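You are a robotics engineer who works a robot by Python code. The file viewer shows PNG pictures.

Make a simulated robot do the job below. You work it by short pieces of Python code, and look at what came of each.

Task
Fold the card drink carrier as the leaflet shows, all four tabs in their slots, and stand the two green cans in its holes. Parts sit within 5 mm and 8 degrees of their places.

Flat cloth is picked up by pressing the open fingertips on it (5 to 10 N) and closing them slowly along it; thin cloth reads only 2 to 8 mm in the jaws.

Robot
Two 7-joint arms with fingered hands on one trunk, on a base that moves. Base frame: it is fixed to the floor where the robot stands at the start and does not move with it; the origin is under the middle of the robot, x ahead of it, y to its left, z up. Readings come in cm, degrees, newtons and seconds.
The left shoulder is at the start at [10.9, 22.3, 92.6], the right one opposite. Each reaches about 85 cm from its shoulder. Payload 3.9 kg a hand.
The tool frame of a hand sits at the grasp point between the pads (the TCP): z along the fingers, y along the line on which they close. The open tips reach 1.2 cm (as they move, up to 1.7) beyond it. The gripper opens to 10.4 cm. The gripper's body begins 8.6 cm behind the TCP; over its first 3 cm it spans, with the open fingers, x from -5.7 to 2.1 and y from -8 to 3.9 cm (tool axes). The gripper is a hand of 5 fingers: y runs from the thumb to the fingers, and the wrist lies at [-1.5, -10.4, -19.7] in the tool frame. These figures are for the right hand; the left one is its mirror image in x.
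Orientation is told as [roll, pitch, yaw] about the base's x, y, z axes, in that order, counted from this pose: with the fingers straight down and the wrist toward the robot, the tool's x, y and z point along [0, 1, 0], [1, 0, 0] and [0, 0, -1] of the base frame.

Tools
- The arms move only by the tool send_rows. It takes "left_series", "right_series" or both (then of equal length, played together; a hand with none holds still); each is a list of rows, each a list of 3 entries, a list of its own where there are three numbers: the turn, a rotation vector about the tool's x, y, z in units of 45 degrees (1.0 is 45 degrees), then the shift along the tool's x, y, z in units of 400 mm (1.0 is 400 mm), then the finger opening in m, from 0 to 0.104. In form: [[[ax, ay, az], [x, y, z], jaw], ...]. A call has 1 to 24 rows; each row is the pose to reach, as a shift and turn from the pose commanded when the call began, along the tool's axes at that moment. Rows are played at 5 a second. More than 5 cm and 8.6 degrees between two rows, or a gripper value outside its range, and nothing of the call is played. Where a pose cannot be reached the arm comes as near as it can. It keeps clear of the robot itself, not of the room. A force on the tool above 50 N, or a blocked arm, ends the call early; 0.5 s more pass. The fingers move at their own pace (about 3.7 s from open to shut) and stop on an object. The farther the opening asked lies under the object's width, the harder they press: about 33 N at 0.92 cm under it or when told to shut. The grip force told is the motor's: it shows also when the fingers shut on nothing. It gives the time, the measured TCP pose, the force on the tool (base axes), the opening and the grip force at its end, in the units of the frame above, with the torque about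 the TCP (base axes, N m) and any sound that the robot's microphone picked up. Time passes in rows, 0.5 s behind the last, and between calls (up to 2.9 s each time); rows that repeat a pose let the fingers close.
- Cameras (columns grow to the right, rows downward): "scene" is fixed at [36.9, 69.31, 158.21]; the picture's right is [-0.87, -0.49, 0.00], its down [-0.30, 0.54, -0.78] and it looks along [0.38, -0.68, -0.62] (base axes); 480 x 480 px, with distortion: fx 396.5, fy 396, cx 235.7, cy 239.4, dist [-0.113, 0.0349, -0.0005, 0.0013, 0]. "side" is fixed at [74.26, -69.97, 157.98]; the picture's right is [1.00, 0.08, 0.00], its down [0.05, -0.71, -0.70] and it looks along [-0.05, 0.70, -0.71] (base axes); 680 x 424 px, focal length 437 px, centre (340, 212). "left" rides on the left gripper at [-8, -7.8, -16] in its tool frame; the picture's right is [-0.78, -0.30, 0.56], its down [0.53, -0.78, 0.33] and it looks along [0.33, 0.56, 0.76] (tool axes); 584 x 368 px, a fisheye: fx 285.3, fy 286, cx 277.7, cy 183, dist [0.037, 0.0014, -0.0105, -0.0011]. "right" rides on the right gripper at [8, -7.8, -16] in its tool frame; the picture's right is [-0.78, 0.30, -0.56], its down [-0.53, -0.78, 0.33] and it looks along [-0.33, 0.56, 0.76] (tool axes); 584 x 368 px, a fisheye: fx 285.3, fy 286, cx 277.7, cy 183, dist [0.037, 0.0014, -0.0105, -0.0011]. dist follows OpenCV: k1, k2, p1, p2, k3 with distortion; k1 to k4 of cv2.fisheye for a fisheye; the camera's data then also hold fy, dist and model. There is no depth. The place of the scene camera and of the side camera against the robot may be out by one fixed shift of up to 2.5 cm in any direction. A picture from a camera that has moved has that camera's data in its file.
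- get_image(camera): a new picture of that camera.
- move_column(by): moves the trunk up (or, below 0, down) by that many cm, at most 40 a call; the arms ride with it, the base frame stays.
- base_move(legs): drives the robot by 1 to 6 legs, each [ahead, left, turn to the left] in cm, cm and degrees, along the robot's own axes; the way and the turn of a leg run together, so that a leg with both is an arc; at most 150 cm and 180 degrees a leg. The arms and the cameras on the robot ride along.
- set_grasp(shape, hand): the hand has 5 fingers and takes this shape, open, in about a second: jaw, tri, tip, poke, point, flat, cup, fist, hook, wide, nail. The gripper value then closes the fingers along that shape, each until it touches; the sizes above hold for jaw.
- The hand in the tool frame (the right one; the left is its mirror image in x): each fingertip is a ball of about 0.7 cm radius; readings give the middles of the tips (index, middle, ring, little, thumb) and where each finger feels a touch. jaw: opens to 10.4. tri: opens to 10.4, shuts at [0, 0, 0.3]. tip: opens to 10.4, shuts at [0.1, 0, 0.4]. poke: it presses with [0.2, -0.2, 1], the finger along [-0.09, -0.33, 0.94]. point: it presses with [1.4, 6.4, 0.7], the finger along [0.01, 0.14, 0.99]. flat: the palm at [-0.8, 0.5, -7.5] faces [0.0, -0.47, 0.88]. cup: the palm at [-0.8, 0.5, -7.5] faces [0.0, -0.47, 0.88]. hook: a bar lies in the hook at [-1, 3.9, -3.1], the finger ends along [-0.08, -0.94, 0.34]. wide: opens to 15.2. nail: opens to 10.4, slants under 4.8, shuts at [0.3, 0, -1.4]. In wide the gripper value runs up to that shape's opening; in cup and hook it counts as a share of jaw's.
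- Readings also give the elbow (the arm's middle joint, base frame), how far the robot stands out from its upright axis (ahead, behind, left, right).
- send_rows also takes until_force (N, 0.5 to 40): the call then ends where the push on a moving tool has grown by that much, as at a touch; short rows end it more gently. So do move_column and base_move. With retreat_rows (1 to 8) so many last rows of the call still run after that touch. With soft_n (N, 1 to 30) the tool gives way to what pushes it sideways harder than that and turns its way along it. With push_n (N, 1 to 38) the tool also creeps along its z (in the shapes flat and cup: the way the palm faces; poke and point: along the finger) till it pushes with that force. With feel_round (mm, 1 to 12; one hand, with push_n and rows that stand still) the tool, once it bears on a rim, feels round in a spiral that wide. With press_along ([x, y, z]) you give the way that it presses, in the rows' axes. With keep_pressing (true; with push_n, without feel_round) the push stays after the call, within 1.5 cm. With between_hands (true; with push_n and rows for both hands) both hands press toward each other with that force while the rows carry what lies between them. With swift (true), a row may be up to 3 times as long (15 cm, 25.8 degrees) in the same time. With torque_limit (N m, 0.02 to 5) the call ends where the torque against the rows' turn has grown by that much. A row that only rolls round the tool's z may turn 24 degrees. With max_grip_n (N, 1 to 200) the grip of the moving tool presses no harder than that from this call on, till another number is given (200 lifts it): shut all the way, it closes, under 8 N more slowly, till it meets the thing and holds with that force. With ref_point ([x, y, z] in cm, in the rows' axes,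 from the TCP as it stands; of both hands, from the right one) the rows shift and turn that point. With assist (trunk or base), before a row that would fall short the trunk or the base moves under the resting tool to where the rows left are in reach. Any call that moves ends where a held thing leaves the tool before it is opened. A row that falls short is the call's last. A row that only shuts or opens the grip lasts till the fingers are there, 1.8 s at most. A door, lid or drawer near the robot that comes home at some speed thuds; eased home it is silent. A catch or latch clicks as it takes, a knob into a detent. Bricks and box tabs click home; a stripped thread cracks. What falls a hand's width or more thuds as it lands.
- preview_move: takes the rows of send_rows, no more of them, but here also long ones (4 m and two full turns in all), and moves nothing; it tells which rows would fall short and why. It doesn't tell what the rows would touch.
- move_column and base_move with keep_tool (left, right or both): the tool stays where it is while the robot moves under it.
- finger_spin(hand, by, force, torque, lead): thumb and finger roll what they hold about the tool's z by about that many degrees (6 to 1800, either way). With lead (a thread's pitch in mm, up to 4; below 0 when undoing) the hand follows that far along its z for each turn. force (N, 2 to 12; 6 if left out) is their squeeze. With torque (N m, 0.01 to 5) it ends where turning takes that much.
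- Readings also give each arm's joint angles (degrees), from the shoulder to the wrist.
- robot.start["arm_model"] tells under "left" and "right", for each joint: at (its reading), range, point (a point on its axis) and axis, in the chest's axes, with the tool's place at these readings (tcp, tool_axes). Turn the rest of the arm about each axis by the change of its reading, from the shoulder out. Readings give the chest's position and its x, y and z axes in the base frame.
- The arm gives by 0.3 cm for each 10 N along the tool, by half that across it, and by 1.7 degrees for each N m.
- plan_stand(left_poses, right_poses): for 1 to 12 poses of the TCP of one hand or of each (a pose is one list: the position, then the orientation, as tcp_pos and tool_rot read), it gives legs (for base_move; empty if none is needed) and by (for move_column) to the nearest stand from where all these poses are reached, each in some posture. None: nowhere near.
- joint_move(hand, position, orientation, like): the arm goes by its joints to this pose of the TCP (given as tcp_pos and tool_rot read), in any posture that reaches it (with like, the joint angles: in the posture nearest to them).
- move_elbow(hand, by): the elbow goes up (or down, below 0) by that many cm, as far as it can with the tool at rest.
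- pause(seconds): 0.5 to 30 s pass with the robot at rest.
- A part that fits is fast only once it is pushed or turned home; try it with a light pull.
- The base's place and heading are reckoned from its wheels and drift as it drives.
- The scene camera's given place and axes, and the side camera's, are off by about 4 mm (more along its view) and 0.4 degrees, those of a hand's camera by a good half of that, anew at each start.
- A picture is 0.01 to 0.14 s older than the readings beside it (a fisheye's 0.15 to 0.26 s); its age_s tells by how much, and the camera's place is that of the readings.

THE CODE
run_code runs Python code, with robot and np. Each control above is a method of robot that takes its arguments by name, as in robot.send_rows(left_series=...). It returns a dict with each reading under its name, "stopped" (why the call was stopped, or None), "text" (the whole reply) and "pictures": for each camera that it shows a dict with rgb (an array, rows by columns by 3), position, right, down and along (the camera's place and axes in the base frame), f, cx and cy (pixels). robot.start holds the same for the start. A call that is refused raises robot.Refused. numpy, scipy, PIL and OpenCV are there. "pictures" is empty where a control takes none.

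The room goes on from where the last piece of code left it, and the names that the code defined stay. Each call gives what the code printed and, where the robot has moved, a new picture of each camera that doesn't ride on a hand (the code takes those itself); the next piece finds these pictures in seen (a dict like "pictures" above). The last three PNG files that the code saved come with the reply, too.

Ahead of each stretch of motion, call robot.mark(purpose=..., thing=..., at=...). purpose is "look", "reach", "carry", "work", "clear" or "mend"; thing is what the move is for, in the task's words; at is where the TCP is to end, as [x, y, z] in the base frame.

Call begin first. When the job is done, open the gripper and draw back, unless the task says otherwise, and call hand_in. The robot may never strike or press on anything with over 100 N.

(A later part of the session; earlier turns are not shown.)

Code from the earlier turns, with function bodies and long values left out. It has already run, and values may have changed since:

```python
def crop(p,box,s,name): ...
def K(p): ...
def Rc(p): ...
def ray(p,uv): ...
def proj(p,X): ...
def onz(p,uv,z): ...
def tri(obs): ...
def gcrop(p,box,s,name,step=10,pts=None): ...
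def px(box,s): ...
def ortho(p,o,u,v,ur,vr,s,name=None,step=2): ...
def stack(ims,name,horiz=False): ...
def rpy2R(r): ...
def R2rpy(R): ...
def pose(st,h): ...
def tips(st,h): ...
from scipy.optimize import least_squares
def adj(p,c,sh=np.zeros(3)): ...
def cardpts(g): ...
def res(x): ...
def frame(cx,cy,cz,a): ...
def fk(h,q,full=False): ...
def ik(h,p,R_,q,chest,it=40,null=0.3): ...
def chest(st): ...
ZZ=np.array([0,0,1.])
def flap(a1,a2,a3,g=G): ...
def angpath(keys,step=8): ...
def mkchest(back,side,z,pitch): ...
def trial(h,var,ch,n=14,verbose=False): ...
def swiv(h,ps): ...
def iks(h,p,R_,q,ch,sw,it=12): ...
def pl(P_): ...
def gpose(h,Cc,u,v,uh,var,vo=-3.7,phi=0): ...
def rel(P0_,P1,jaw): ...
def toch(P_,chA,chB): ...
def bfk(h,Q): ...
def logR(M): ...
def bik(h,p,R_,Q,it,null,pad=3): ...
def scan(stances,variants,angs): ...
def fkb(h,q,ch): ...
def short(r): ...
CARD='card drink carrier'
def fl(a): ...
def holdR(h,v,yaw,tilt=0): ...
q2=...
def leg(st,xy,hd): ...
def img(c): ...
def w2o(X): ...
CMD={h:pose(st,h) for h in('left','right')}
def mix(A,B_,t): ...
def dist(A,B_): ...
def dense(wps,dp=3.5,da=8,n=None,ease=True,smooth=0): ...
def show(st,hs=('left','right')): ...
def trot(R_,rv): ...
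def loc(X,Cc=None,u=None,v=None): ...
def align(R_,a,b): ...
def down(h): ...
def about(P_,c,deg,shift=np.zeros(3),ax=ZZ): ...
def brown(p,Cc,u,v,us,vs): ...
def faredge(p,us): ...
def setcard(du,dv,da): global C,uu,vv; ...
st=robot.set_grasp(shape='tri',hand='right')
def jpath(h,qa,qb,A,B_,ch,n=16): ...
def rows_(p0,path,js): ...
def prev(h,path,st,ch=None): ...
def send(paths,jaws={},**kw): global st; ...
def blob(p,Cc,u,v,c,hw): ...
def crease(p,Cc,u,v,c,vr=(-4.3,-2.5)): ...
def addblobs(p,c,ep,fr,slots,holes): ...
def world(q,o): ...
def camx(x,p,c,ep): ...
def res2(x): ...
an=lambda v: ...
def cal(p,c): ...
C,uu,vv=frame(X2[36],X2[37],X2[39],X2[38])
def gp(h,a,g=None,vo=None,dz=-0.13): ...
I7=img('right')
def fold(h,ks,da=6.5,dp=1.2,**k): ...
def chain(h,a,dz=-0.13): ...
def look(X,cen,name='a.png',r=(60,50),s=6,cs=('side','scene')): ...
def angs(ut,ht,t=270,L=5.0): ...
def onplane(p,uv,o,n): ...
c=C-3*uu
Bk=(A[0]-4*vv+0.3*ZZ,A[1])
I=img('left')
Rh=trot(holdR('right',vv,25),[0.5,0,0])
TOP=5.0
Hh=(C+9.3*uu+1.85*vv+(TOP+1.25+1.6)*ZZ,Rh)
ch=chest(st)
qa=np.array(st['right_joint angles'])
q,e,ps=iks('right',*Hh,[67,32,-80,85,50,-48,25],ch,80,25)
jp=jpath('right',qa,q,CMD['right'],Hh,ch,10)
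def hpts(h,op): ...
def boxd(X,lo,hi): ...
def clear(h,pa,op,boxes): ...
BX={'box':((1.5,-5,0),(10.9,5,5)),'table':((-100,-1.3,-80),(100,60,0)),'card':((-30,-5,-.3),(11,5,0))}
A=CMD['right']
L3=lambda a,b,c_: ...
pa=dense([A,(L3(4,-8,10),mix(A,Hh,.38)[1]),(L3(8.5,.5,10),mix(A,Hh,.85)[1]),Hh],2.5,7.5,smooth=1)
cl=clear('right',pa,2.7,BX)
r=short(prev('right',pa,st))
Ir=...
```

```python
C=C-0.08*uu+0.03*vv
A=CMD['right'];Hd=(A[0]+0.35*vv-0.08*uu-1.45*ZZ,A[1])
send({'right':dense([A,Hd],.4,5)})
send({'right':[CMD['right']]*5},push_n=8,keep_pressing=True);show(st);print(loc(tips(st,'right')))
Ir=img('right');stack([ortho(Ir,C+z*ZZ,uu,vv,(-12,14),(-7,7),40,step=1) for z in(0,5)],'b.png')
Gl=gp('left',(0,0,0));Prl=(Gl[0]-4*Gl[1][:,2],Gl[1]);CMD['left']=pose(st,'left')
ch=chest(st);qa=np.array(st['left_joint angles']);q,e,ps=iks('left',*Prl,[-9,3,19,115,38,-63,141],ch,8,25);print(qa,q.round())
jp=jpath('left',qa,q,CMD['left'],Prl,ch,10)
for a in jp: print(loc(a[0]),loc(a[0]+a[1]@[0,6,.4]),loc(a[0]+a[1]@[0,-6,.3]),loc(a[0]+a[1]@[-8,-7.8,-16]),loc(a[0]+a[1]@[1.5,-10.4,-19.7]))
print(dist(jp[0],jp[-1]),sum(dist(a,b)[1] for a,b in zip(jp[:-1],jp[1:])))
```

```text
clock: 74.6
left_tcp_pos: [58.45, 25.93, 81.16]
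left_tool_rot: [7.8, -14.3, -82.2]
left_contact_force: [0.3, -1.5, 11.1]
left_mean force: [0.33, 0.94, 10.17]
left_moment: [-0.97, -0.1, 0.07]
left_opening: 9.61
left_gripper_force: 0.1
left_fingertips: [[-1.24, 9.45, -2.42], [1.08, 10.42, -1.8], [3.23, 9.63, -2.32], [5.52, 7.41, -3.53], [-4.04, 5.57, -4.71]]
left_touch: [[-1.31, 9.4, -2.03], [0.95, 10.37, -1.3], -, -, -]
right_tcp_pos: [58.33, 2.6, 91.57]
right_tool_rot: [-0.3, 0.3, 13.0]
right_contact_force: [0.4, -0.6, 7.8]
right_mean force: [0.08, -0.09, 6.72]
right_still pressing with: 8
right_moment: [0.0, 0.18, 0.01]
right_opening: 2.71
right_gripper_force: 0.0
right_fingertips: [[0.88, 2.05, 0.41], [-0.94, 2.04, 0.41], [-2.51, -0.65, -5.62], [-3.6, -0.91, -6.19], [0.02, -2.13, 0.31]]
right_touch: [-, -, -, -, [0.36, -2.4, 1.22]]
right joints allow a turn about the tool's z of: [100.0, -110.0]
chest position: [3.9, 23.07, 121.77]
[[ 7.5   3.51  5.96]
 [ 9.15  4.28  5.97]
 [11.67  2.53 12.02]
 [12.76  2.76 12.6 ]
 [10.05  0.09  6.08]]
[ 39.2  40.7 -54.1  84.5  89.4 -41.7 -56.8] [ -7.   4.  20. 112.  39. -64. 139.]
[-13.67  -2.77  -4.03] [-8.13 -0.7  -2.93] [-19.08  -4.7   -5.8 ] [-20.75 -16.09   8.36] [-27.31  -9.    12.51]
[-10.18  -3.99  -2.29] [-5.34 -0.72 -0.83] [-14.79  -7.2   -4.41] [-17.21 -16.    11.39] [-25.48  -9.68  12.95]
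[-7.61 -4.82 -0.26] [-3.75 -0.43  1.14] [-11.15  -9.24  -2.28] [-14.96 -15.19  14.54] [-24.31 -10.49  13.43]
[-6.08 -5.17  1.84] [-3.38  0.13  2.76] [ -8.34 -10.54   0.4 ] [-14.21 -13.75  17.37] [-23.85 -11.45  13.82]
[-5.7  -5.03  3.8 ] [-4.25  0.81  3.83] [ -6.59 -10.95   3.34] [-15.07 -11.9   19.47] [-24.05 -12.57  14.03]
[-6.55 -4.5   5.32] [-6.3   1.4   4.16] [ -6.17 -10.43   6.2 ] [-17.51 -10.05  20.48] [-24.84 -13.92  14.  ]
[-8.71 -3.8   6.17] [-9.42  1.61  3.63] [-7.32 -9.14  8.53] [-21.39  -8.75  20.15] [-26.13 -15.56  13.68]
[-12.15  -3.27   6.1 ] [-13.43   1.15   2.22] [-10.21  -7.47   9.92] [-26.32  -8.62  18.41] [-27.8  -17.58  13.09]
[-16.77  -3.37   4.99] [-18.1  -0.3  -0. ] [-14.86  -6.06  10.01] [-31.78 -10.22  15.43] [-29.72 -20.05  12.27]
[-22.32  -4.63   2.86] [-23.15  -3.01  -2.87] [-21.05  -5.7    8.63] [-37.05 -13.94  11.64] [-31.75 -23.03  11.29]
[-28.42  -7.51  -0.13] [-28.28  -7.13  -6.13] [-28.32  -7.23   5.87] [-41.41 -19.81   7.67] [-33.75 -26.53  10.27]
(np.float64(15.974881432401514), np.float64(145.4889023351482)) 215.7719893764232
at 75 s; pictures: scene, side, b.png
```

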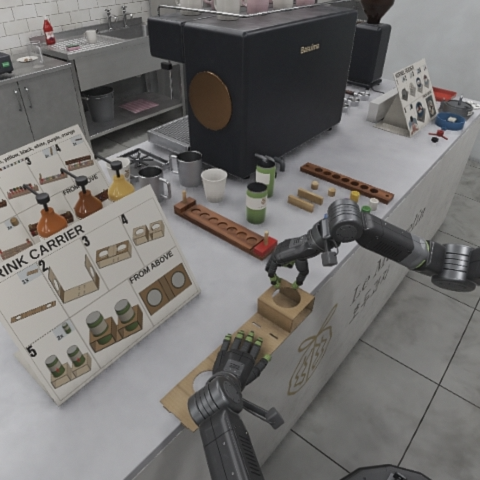

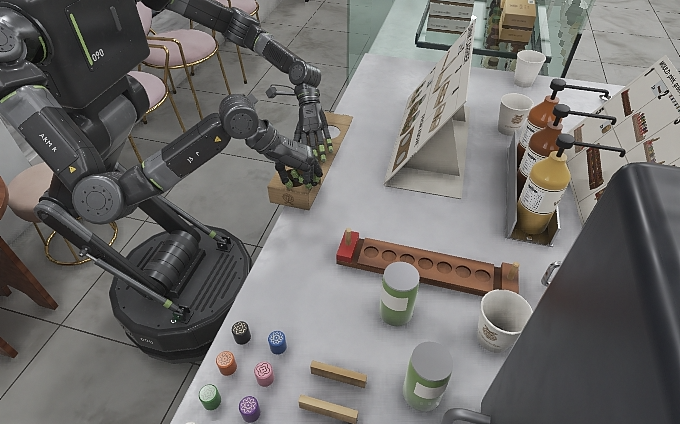

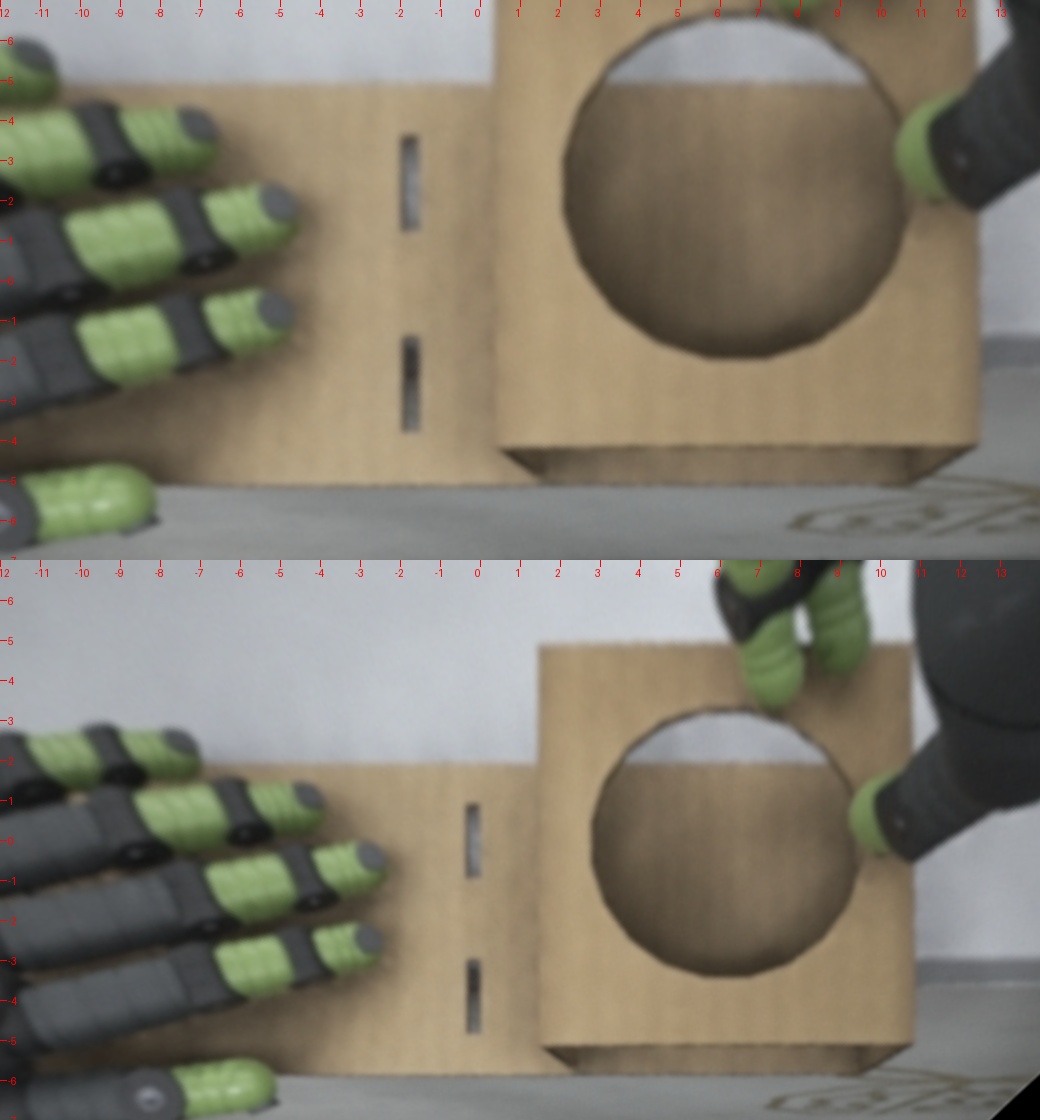

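```python
A=CMD['right'];piv=A[0]+A[1]@[0.3,-2.4,1.2];A2=about(A,piv,2.4,ax=A[1][:,0])
send({'right':dense([A,A2],n=3,ease=False)+[A2]*2},push_n=9,keep_pressing=True);show(st,['right'])
A=CMD['left'];W1=(L3(-16.5,-5.5,5.0),jp[2][1])
p1=dense([A,(A[0]+3*ZZ,A[1]),W1],2.0,7.5,smooth=1)
pos=[W1[0],L3(-18,-6.6,6),L3(-19.5,-7.6,6.3),L3(-21,-8.5,6.2),L3(-22.6,-9.3,5.7),L3(-24.2,-9.8,4.8),L3(-25.8,-9.8,3.4),L3(-27.3,-9,1.6),Prl[0]]
p2=dense([(a,b[1]) for a,b in zip(pos,jp[2:])],3,7.9);print(len(p1),len(p2))
print(clear('left',[W1],10.4,BX));print({k:v for k,v in clear('left',p2,6,BX).items() if k!='box'})
pathL=[gp('left',a) for a in angpath(np.array([(0,0,0),(30,30,15),(58,50,42),(82,68,78),(90,90,90)],float),24)]
r=short(prev('left',[p1[2],W1]+p2[3::4]+[Prl]+pathL,st));print(r)
```

```text
clock: 76.1
right_tcp_pos: [58.62, 2.62, 91.47]
right_tool_rot: [-0.1, 1.9, 13.2]
right_contact_force: [0.5, 0.2, 9.6]
right_mean force: [0.09, 0.69, 9.61]
right_still pressing with: 9
right_moment: [0.07, -0.14, -0.02]
right_opening: 2.51
right_gripper_force: 0.1
right_fingertips: [[0.89, 1.92, 0.44], [-0.83, 1.95, 0.42], [-2.51, -0.65, -5.62], [-3.6, -0.91, -6.19], [0.06, -2.22, 0.24]]
right_touch: [[0.83, 2.12, 1.24], [-1.3, 1.77, 1.2], -, -, -]
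right joints allow a turn about the tool's z of: [100.0, -100.0]
chest position: [3.89, 23.11, 121.77]
8 25
{'box': array([12.8]), 'table': array([5.1]), 'card': array([4.7])}
{'table': array([4.7, 5. , 5.2, 5.2, 5.2, 5.2, 5.1, 5. , 5. , 4.9, 4.9, 5.1, 5.2,
       5.1, 5. , 4.9, 5. , 5. , 5. , 5.1, 5.1, 5. , 4.8, 4.7, 4.6]), 'card': array([4.3, 4.8, 5. , 4.9, 4.7, 4.5, 4.2, 3.9, 3.5, 3.1, 2.8, 2.4, 2.2,
       2.2, 2.2, 1.8, 1.5, 1.4, 1.3, 1.5, 1.9, 2.2, 2.6, 2.9, 3.1])}
every row is in reach
at 76 s; pictures: scene, side
```

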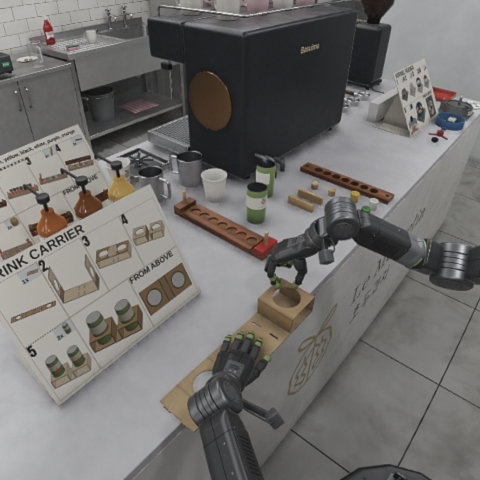

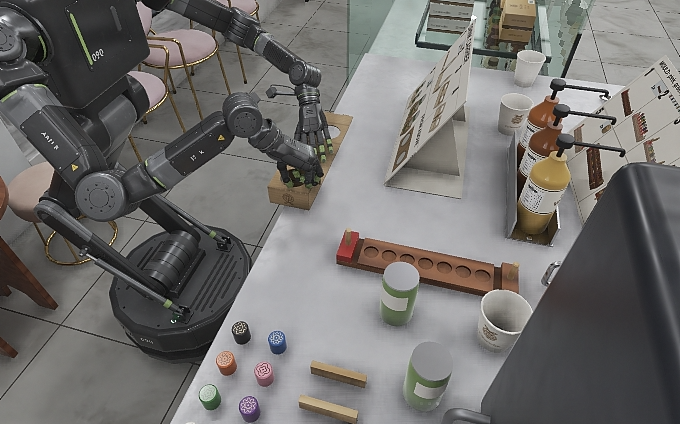

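```python
robot.mark(purpose='clear',thing=CARD,at=fl(W1[0]))
send({'left':p1})
robot.mark(purpose='reach',thing=CARD,at=fl(Gl[0]))
st=robot.set_grasp(shape='tri',hand='left')
p2=dense([(a,b[1]) for a,b in zip(pos,jp[2:])],3,8.3);print(len(p2))
send({'left':p2},{'left':2.2});show(st);print(st['left_joint angles'],loc(tips(st,'left')))
print(short(prev('left',pathL,st)))
I8=img('left');cs=[C-29.7*uu-4.75*vv,C-29.7*uu+4.75*vv,C-25*uu-4.95*vv,C-25*uu+4.95*vv]
gcrop(I8,(240,150,440,300),6,'a.png',pts=proj(I8,np.r_[tips(st,'left')[[0,1,4]],cs]))
stack([ortho(a,C,uu,vv,(-34,14),(-7,7),30,step=1) for a in(img('side'),img('scene'),img('right'),I8)],'b.png')
```

```text
23
clock: 85.2
left_tcp_pos: [57.01, 41.25, 84.84]
left_tool_rot: [-39.5, 88.2, 108.1]
left_contact_force: [0.2, 0.3, 0.7]
left_moment: [0.0, 0.01, 0.02]
left_opening: 2.09
left_gripper_force: 0.1
left_fingertips: [[-0.84, 1.77, 0.3], [0.8, 1.87, 0.38], [2.48, -0.71, -5.55], [3.73, -0.75, -6.21], [0.06, -1.92, 0.28]]
right_tcp_pos: [58.64, 2.57, 91.56]
right_tool_rot: [-0.1, 2.1, 12.9]
right_contact_force: [1.0, 0.4, 8.1]
right_still pressing with: 9
right_moment: [0.1, -0.16, -0.04]
right_opening: 2.52
right_gripper_force: 0.1
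right_fingertips: [[0.89, 1.93, 0.41], [-0.77, 2.11, 0.35], [-2.51, -0.65, -5.62], [-3.6, -0.91, -6.19], [0.06, -2.22, 0.24]]
right_touch: [[0.81, 2.22, 1.19], -, -, -, -]
left joints allow a turn about the tool's z of: [320.0, -120.0]
chest position: [3.86, 23.17, 121.74]
[56.8, 70.2, -103.5, 113.3, 163.9, 28.4, 92.7] [[-29.07  -6.87  -2.11]
 [-27.51  -7.36  -2.24]
 [-27.91 -13.47   0.45]
 [-26.96 -14.52   0.48]
 [-28.13  -7.14   1.56]]
left hand would fall short: row 2, 3, 4, 5, 6, 7, 8, 9, 10, 11, 12, 13 (row 2: joint 3, 5 at its end (1 is at the shoulder); short by 2.1 cm and 10.0 degrees; another posture of the arm reaches the last pose; with assist the robot looks for a place from which
at 85 s; pictures: scene, side, a.png, b.png
```

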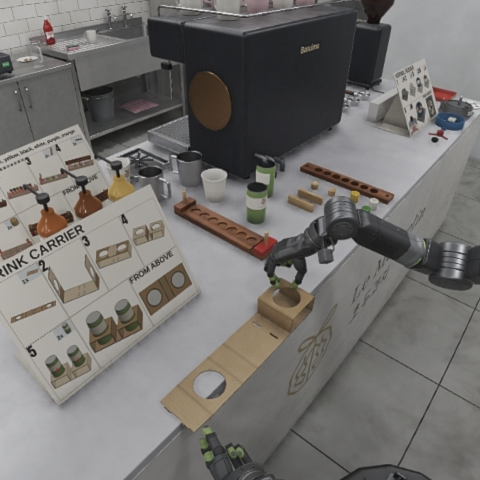

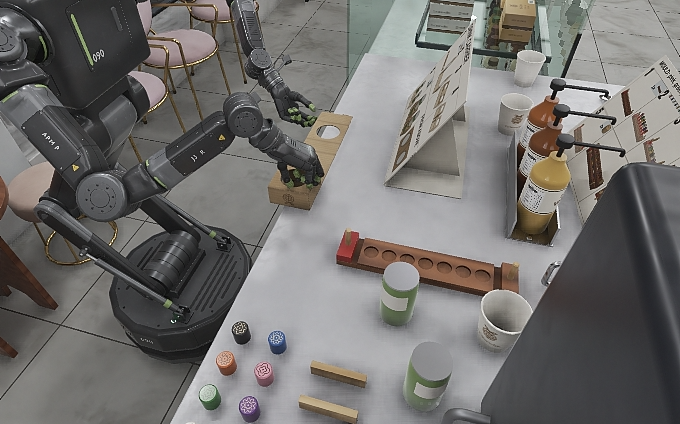

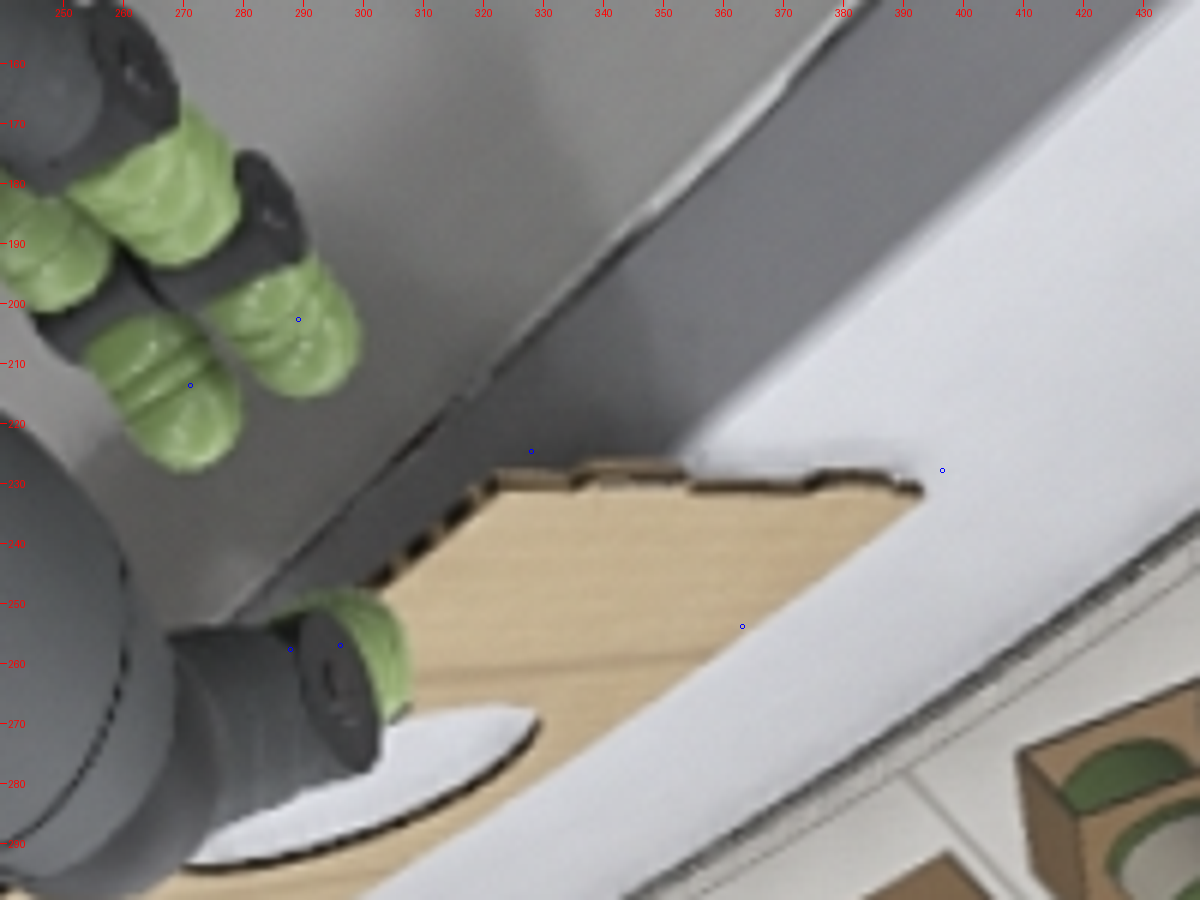

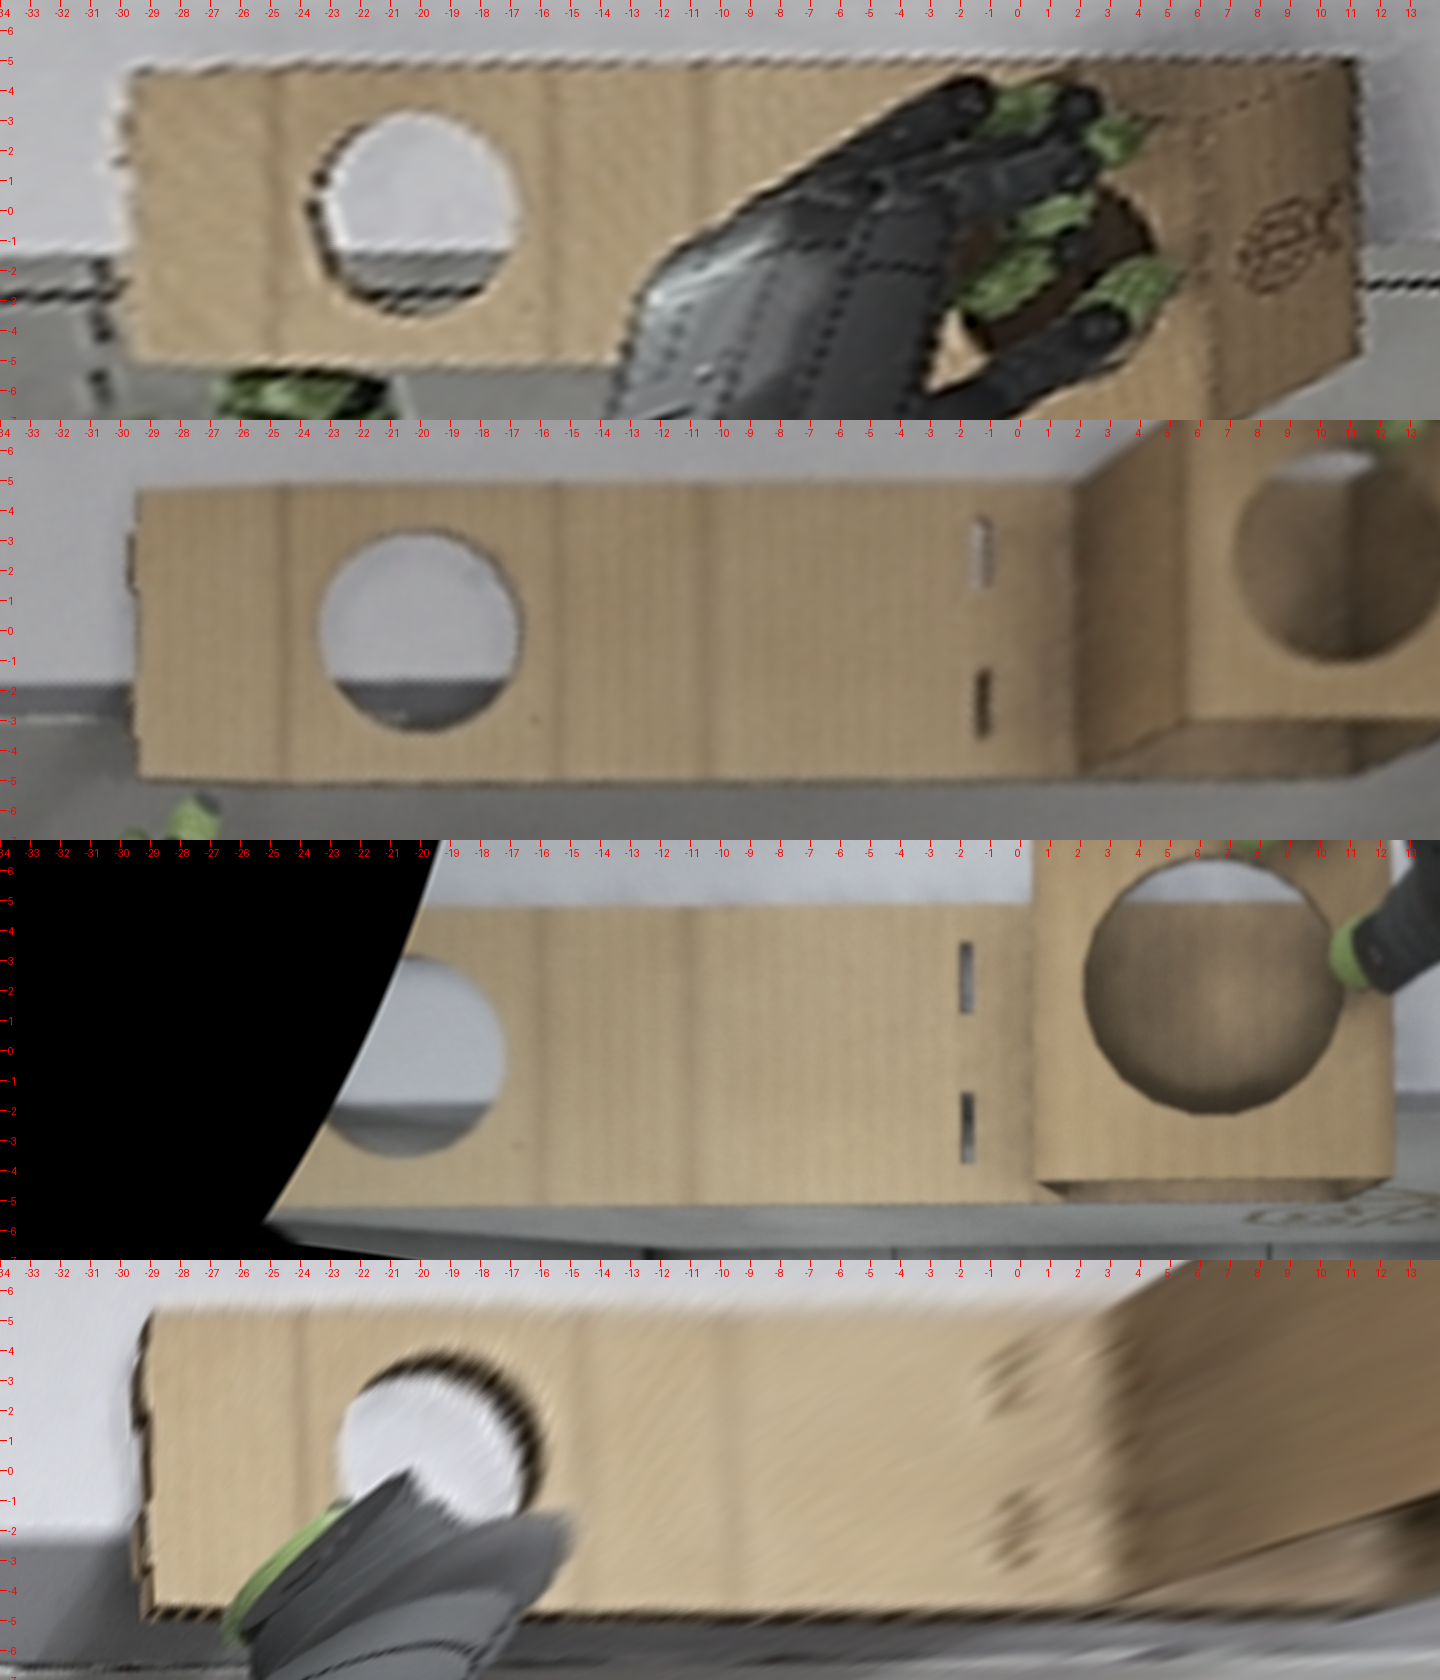

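```python
ch=chest(st);qa=np.array(st['left_joint angles'])
q,e,ps=iks('left',*Prl,[-9,3,19,115,38,-63,141],ch,10,25);print(q.round())
jp=jpath('left',qa,q,pose(st,'left'),Prl,ch,12)
for a in jp: print(loc(a[0]),round(dist(a,Prl)[1]))
print(clear('left',jp,2.2,BX))
for sw in range(100,-11,-10):
    q2,e,ps=iks('left',*Prl,qa if sw==100 else q2,ch,sw,25);print(sw,q2.round())
```

```text
[ -8.   5.  18. 112.  39. -63. 141.]
[-28.34  -7.41  -0.35] 2
[-19.63  -5.58   4.04] 15
[-12.34  -5.43   8.71] 29
[-6.85 -6.2  13.23] 41
[-3.23 -7.19 17.16] 50
[-1.34 -7.81 20.16] 57
[-0.99 -7.69 21.99] 59
[-2.08 -6.74 22.44] 58
[-4.64 -5.14 21.35] 54
[-8.72 -3.44 18.52] 45
[-14.28  -2.52  13.86] 33
[-21.05  -3.5    7.48] 18
[-28.42  -7.51  -0.13] 0
{'box': array([27.4, 19. , 11.8,  8.6,  8.7, 10.3, 11.2, 11.7, 12.1, 13. , 15.4,
       20.5, 27.5]), 'table': array([ 4.6,  3.1,  5.6,  9.1, 11.6, 13.9, 15.3, 15.5, 14.3, 11.8,  8.1,
        3.9,  4.6]), 'card': array([ 1.6,  0.6,  3.8,  6.9, 10. , 12.6, 14.3, 14.6, 13.5, 10.9,  7.1,
        2.6,  1.5])}
100 [ 29.  70. -71. 112. 174.  25.  75.]
90 [ 11.  66. -48. 112. 188.  25.  54.]
80 [ -0.  59. -32. 112. 200.  27.  35.]
70 [ -6.  52. -21. 112. 209.  31.  19.]
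60 [-10.  45. -12. 112. 215.  35.   6.]
50 [-11.  37.  -5. 112. 219.  40.  -6.]
40 [-12.  29.   1. 112. 221.  46. -15.]
30 [-11.  21.   7. 112. 221.  52. -24.]
20 [-10.  13.  12. 112. 221.  57. -32.]
10 [ -8.   5.  18. 112. 219.  63. -39.]
0 [ -5.  -2.  24. 112. 217.  68. -47.]
-10 [ -1.  -9.  30. 112. 215.  73. -54.]
at 85 s; pictures: none, as the robot has not moved
```

```python
qm0=(qa+q)/2;tg=L3(-31,-11,-0.5)
so=least_squares(lambda x:np.r_[fkb('left',x,ch)[0]-tg,(x-qm0)*np.array([.01,.01,.01,.01,.03,.03,.03])],qm0);qm=so.x;Pm=fkb('left',qm,ch);print(qm.round(),loc(Pm[0]))
for a_,b_,A,B_ in((qa,qm,pose(st,'left'),Pm),(qm,q,Pm,Prl)):
    jp=jpath('left',a_,b_,A,B_,ch,12);print(np.array([loc(a[0]) for a in jp]).round(1).tolist());print(clear('left',jp,2.2,BX))
print(np.abs(rpy2R(R2rpy(Prl[1]))-Prl[1]).max(),R2rpy(Prl[1]))
```

```text
[ 12.  75. -47. 103. 102. -18. 117.] [-31.   -10.99  -0.5 ]
[[-28.3, -7.4, -0.3], [-27.6, -7.0, 0.6], [-26.9, -6.8, 1.3], [-26.5, -6.8, 2.0], [-26.2, -6.9, 2.5], [-26.0, -7.2, 2.7], [-26.1, -7.6, 2.8], [-26.3, -8.0, 2.7], [-26.8, -8.5, 2.3], [-27.4, -9.1, 1.8], [-28.4, -9.7, 1.2], [-29.5, -10.3, 0.4], [-31.0, -11.0, -0.5]]
{'box': array([27.4, 26.8, 26.4, 26.1, 25.8, 25.7, 25.8, 26.2, 26.7, 27.6, 28.7,
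       30. , 31.4]), 'table': array([4.6, 4.1, 3.8, 3.7, 3.8, 4. , 4.4, 4.7, 5.2, 5.7, 6.3, 7. , 7.6]), 'card': array([ 1.6,  0.7,  0.1, -0. ,  0.3,  0.6,  0.9,  1.2,  1.6,  2. ,  2.6,
        3.4,  4.5])}
[[-31.0, -11.0, -0.5], [-27.0, -10.0, 0.4], [-23.7, -9.1, 1.5], [-21.1, -8.2, 2.7], [-19.4, -7.3, 3.9], [-18.4, -6.4, 5.0], [-18.2, -5.6, 5.8], [-18.8, -4.9, 6.2], [-19.9, -4.5, 6.2], [-21.6, -4.3, 5.5], [-23.7, -4.7, 4.3], [-26.0, -5.7, 2.4], [-28.4, -7.5, -0.1]]
{'box': array([31.4, 27.3, 24. , 21.3, 19.4, 18.4, 18.1, 18.5, 19.6, 21.3, 23.4,
       25.4, 27.5]), 'table': array([7.6, 6.6, 5.6, 4.8, 4.3, 4.1, 3.9, 3.7, 3.5, 3.1, 2.6, 2.7, 4.6]), 'card': array([ 4.5,  3. ,  1.9,  1.3,  1.2,  1.2,  1.6,  1.9,  1.7,  1.1,  0.2,
       -0.2,  1.5])}
2.220446049250313e-16 [-147.82   90.      0.  ]
at 85 s; pictures: none, as the robot has not moved
```

```python
Pe=(Gl[0]-7.5*Gl[1][:,2],Gl[1]);q,e,ps=iks('left',*Pe,[-9,3,19,115,38,-63,141],ch,10,25)
qm0=(qa+q)/2;tg=L3(-31,-17,2)
so=least_squares(lambda x:np.r_[fkb('left',x,ch)[0]-tg,(x-qm0)*np.array([.02,.02,.02,.02,.03,.03,.03])],qm0);qm=so.x;Pm=fkb('left',qm,ch);print(qm.round(),q.round())
mn=[]
for a_,b_,A,B_ in((qa,qm,pose(st,'left'),Pm),(qm,q,Pm,Pe)):
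    jp=jpath('left',a_,b_,A,B_,ch,12);print(np.array([loc(a[0]) for a in jp]).round(1).tolist());cl=clear('left',jp,2.2,BX);print(cl['card']);mn.append(cl['card'].min())
def jmove(h,P_,q):
    global st
    st=robot.joint_move(hand=h,position=[float(a) for a in P_[0]],orientation=[float(a) for a in R2rpy(P_[1])],like=[float(a) for a in q])
    CMD[h]=P_ if not st['stopped'] else pose(st,h);print(st['stopped'],st['clock'],st[h+'_joint angles'],dist(pose(st,h),P_),st.get('heard'))
if min(mn)>1:
    robot.mark(purpose='mend',thing=CARD,at=fl(Pe[0]))
    jmove('left',Pm,qm)
    if not st['stopped']: jmove('left',Pe,q)
    print(short(prev('left',pathL,st)))
    I8=img('left');gcrop(I8,(240,150,440,300),6,'a.png',pts=proj(I8,np.r_[tips(st,'left')[[0,1,4]],cs]))
    stack([ortho(a,C,uu,vv,(-34,14),(-7,7),30,step=1) for a in(img('scene'),img('right'),I8)],'b.png')
```

```text
[ 12.  87. -49. 113. 103. -24. 113.] [-12.   2.  23. 116.  43. -65. 136.]
[[-28.3, -7.4, -0.3], [-27.7, -7.5, 0.7], [-27.3, -7.8, 1.7], [-26.9, -8.3, 2.5], [-26.7, -8.9, 3.2], [-26.6, -9.7, 3.6], [-26.7, -10.6, 3.9], [-26.9, -11.6, 4.0], [-27.2, -12.6, 3.9], [-27.8, -13.7, 3.6], [-28.6, -14.8, 3.1], [-29.7, -15.9, 2.6], [-31.0, -17.0, 2.0]]
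[ 1.6  1.   1.1  1.6  2.4  3.2  4.1  5.   5.9  6.9  7.9  8.9 10.1]
[[-31.0, -17.0, 2.0], [-26.6, -15.6, 2.6], [-23.0, -14.2, 3.6], [-20.3, -12.9, 4.8], [-18.4, -11.6, 6.1], [-17.4, -10.2, 7.2], [-17.3, -8.9, 8.2], [-18.1, -7.8, 8.6], [-19.6, -7.1, 8.5], [-21.8, -6.8, 7.6], [-24.3, -7.2, 5.8], [-27.1, -8.5, 3.2], [-29.6, -10.8, -0.1]]
[10.1  8.5  7.3  6.3  5.6  5.2  5.1  5.   4.6  3.8  3.   2.   4.5]
at 85 s; pictures: none, as the robot has not moved
```

```python
robot.mark(purpose='mend',thing=CARD,at=fl(Pe[0]))
jmove('left',Pm,qm)
if not st['stopped']: jmove('left',Pe,q)
show(st)
print(short(prev('left',pathL,st)))
I8=img('left');gcrop(I8,(240,150,440,300),6,'a.png',pts=proj(I8,np.r_[tips(st,'left')[[0,1,4]],cs]))
stack([ortho(a,C,uu,vv,(-34,14),(-7,7),30,step=1) for a in(img('scene'),img('right'),I8)],'b.png')
```

```text
None 88.3 [10.7, 87.6, -47.9, 113.7, 102.8, -23.1, 113.8] (np.float64(0.30066526519785597), np.float64(0.12135828534103912)) None
None 92.4 [-11.9, 1.6, 24.3, 116.5, 43.2, -65.6, 134.6] (np.float64(0.06752924902936748), np.float64(0.32310983751859784)) None
clock: 92.4
left_tcp_pos: [53.96, 43.21, 84.99]
left_tool_rot: [-169.8, 89.7, -22.1]
left_contact_force: [-0.4, 0.2, 0.0]
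left_moment: [-0.02, 0.01, 0.03]
left_opening: 2.09
left_gripper_force: 0.0
left_fingertips: [[-0.84, 1.77, 0.3], [0.8, 1.87, 0.38], [2.48, -0.71, -5.55], [3.73, -0.75, -6.21], [0.06, -1.92, 0.28]]
right_tcp_pos: [58.45, 2.63, 91.54]
right_tool_rot: [-0.1, 2.0, 12.9]
right_contact_force: [1.5, -0.2, 9.1]
right_still pressing with: 9
right_moment: [0.09, -0.18, -0.03]
right_opening: 2.59
right_gripper_force: 0.1
right_fingertips: [[0.89, 1.92, 0.44], [-0.77, 2.11, 0.35], [-2.51, -0.65, -5.62], [-3.6, -0.91, -6.19], [0.06, -2.22, 0.24]]
right_touch: [[0.86, 2.17, 1.15], -, -, -, -]
chest position: [3.82, 23.1, 121.66]
every row is in reach
at 92 s; pictures: scene, side, a.png, b.png
```

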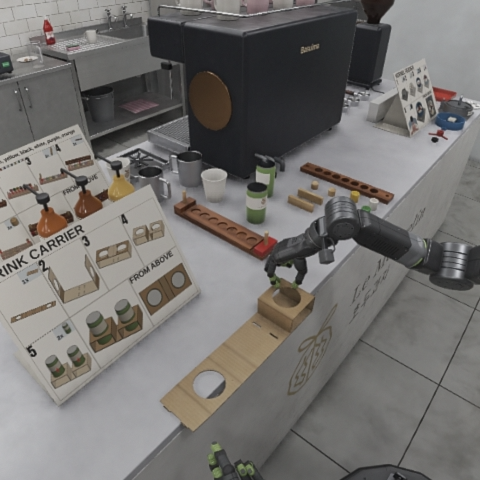

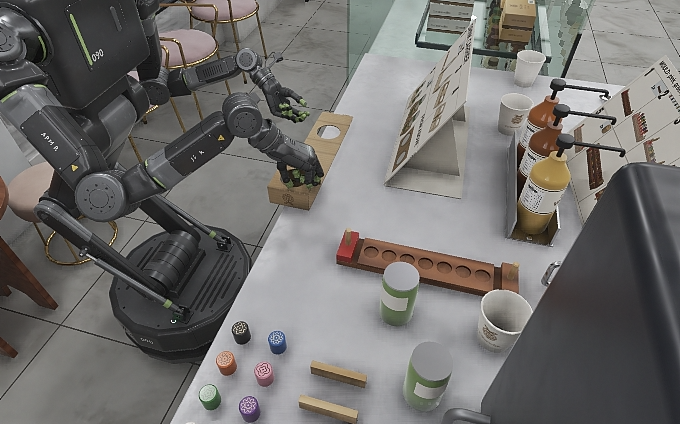

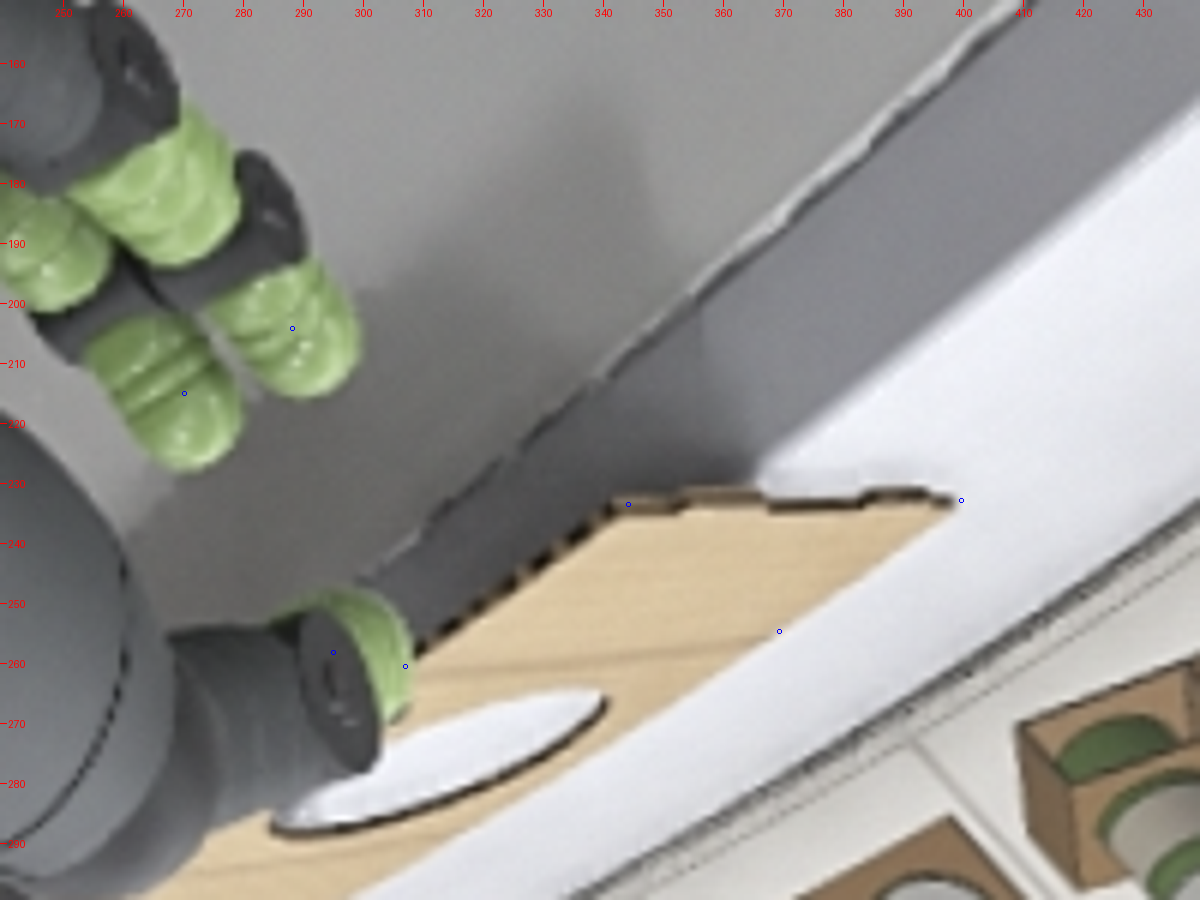

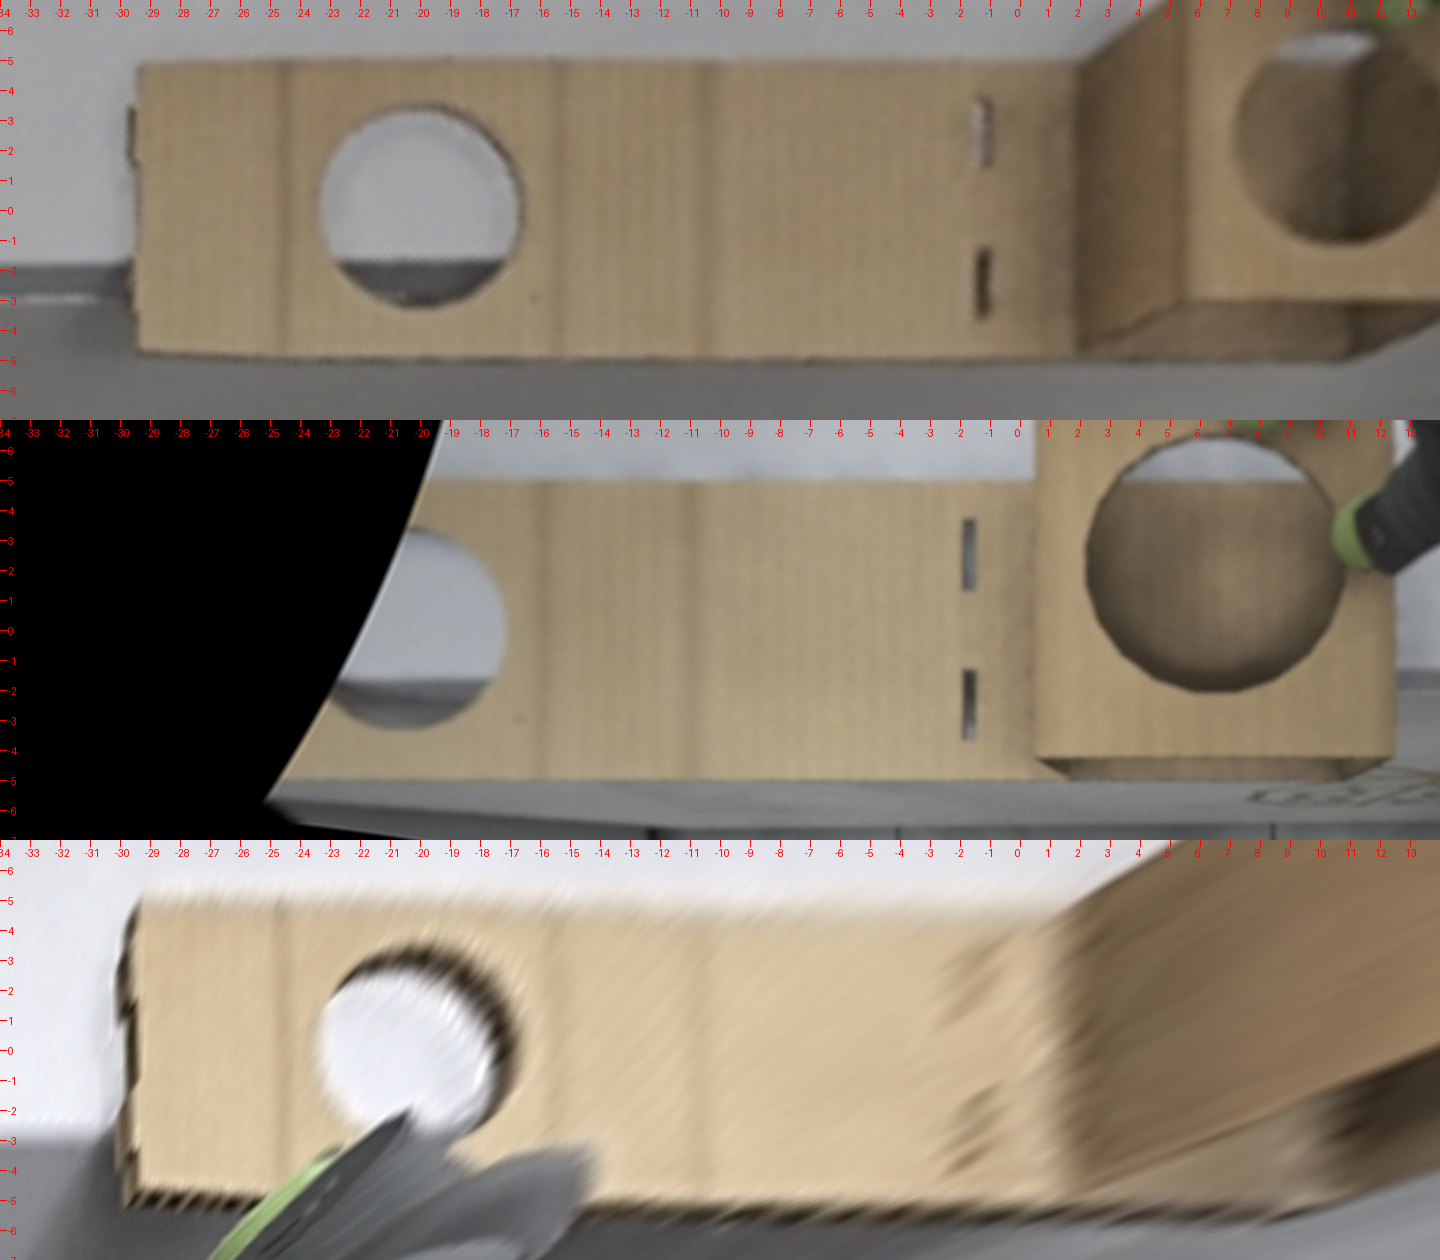

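```python
p7=np.array([48.36,-13.54,85.06]);R7=rpy2R([95.8,89.6,-77.2])
for uv,x in(((262.8,197.2),1.75),((286.2,170.2),1.85)):
    print(R7.T@(onplane(I7,uv,p7+x*R7[:,0],R7[:,0])-p7))
```

```text
[ 1.75  1.39 -0.72]
[ 1.85  2.6  -2.92]
at 92 s; pictures: none, as the robot has not moved
```

```python
C=C+0.15*uu;VO=-3.8
Gl=gp('left',(0,0,0),dz=-0.08)
robot.mark(purpose='reach',thing=CARD,at=fl(Gl[0]))
pa=dense([CMD['left'],Gl],1.3,6);n=len(pa)
send({'left':pa+[Gl]*2},{'left':list(np.linspace(2.2,1.5,n))+[0,0]},max_grip_n=20);show(st);print(loc(tips(st,'left')),st['left_joint angles'])
I9=img('left');cs=[C-29.7*uu-4.75*vv,C-29.7*uu+4.75*vv,C-25*uu-4.95*vv,C-25*uu+4.95*vv]
gcrop(I9,(220,150,420,300),6,'a.png',pts=proj(I9,np.r_[tips(st,'left')[[0,1,4]],cs]))
ksL=[(0,0,0),(25,28,10),(35,32,15),(58,50,42),(82,68,78),angs(1.97,1.0,274)]
pa=fold('left',ksL,da=7.5,dp=1.3);print(len(pa),short(prev('left',pa[1::2]+[gp('left',(90,90,94))],st)),short(prev('left',pa[:24],st)))
HR=hpts('right',2.6);PR=pose(st,'right');XR=PR[0]+HR[:,:3]@PR[1].T;HL=hpts('left',0)
print(np.array([(np.linalg.norm((a[0]+HL[:,:3]@a[1].T)[:,None]-XR,axis=2)-HL[:,3:]-HR[:,3]).min() for a in pa]).round(1),clear('left',pa,0,BX)['box'])
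```

```text
clock: 95.7
left_tcp_pos: [60.27, 39.15, 85.13]
left_tool_rot: [-175.8, 89.7, -28.0]
left_contact_force: [-0.4, -0.5, 1.3]
left_mean force: [0.1, -0.2, 0.27]
left_moment: [0.01, 0.05, 0.03]
left_opening: 0.02
left_gripper_force: 19.9
left_fingertips: [[-0.89, 0.58, 0.39], [0.77, 0.61, 0.31], [2.53, -0.68, -5.91], [3.6, -0.78, -6.47], [0.11, -0.65, 0.3]]
left_touch: [[-0.85, 0.25, 0.45], [0.79, 0.2, 0.35], -, -, [-0.01, -0.12, 0.34]]
right_tcp_pos: [58.47, 2.61, 91.54]
right_tool_rot: [0.0, 2.1, 13.1]
right_contact_force: [-0.1, 0.4, 9.6]
right_mean force: [0.25, 0.99, 9.24]
right_still pressing with: 9
right_moment: [0.14, -0.16, 0.02]
right_opening: 2.59
right_gripper_force: 0.1
right_fingertips: [[0.75, 1.99, 0.33], [-0.92, 2.03, 0.41], [-2.51, -0.65, -5.62], [-3.6, -0.91, -6.19], [0.06, -2.22, 0.24]]
right_touch: [[0.85, 2.11, 1.18], -, -, -, -]
left joints allow a turn about the tool's z of: [70.0, -80.0]
chest position: [3.83, 23.11, 121.68]
[[-27.83  -3.11  -0.63]
 [-26.29  -3.75  -0.67]
 [-26.77 -10.21   0.59]
 [-25.96 -11.1    0.69]
 [-26.92  -3.54   0.59]] [-2.9, 8.9, 11.4, 107.8, 36.7, -59.0, 147.1]
40 every row is in reach every row is in reach
[32.7 32.  30.5 29.  27.2 25.4 23.6 21.9 20.1 18.4 16.7 15.2 13.8 12.7
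 10.4  8.1  6.2  4.9  4.4  4.8  6.   7.7  8.9  8.   7.5  7.2  7.4  7.8
  8.6  9.4  8.8  8.5  8.5  8.5  8.5  8.6  8.8  9.   9.2  9.3] [25.3 25.2 25.1 24.8 24.5 24.1 23.6 23.1 22.6 22.  21.2 20.2 19.2 18.1
 17.  15.9 14.8 13.7 12.6 11.5 10.5  9.5  8.5  7.6  6.9  6.1  5.5  5.
  4.7  4.4  4.3  3.4  2.3  1.3  0.4  0.1  0.1  0.1  0.2  0.3]
at 96 s; pictures: scene, side, a.png
```

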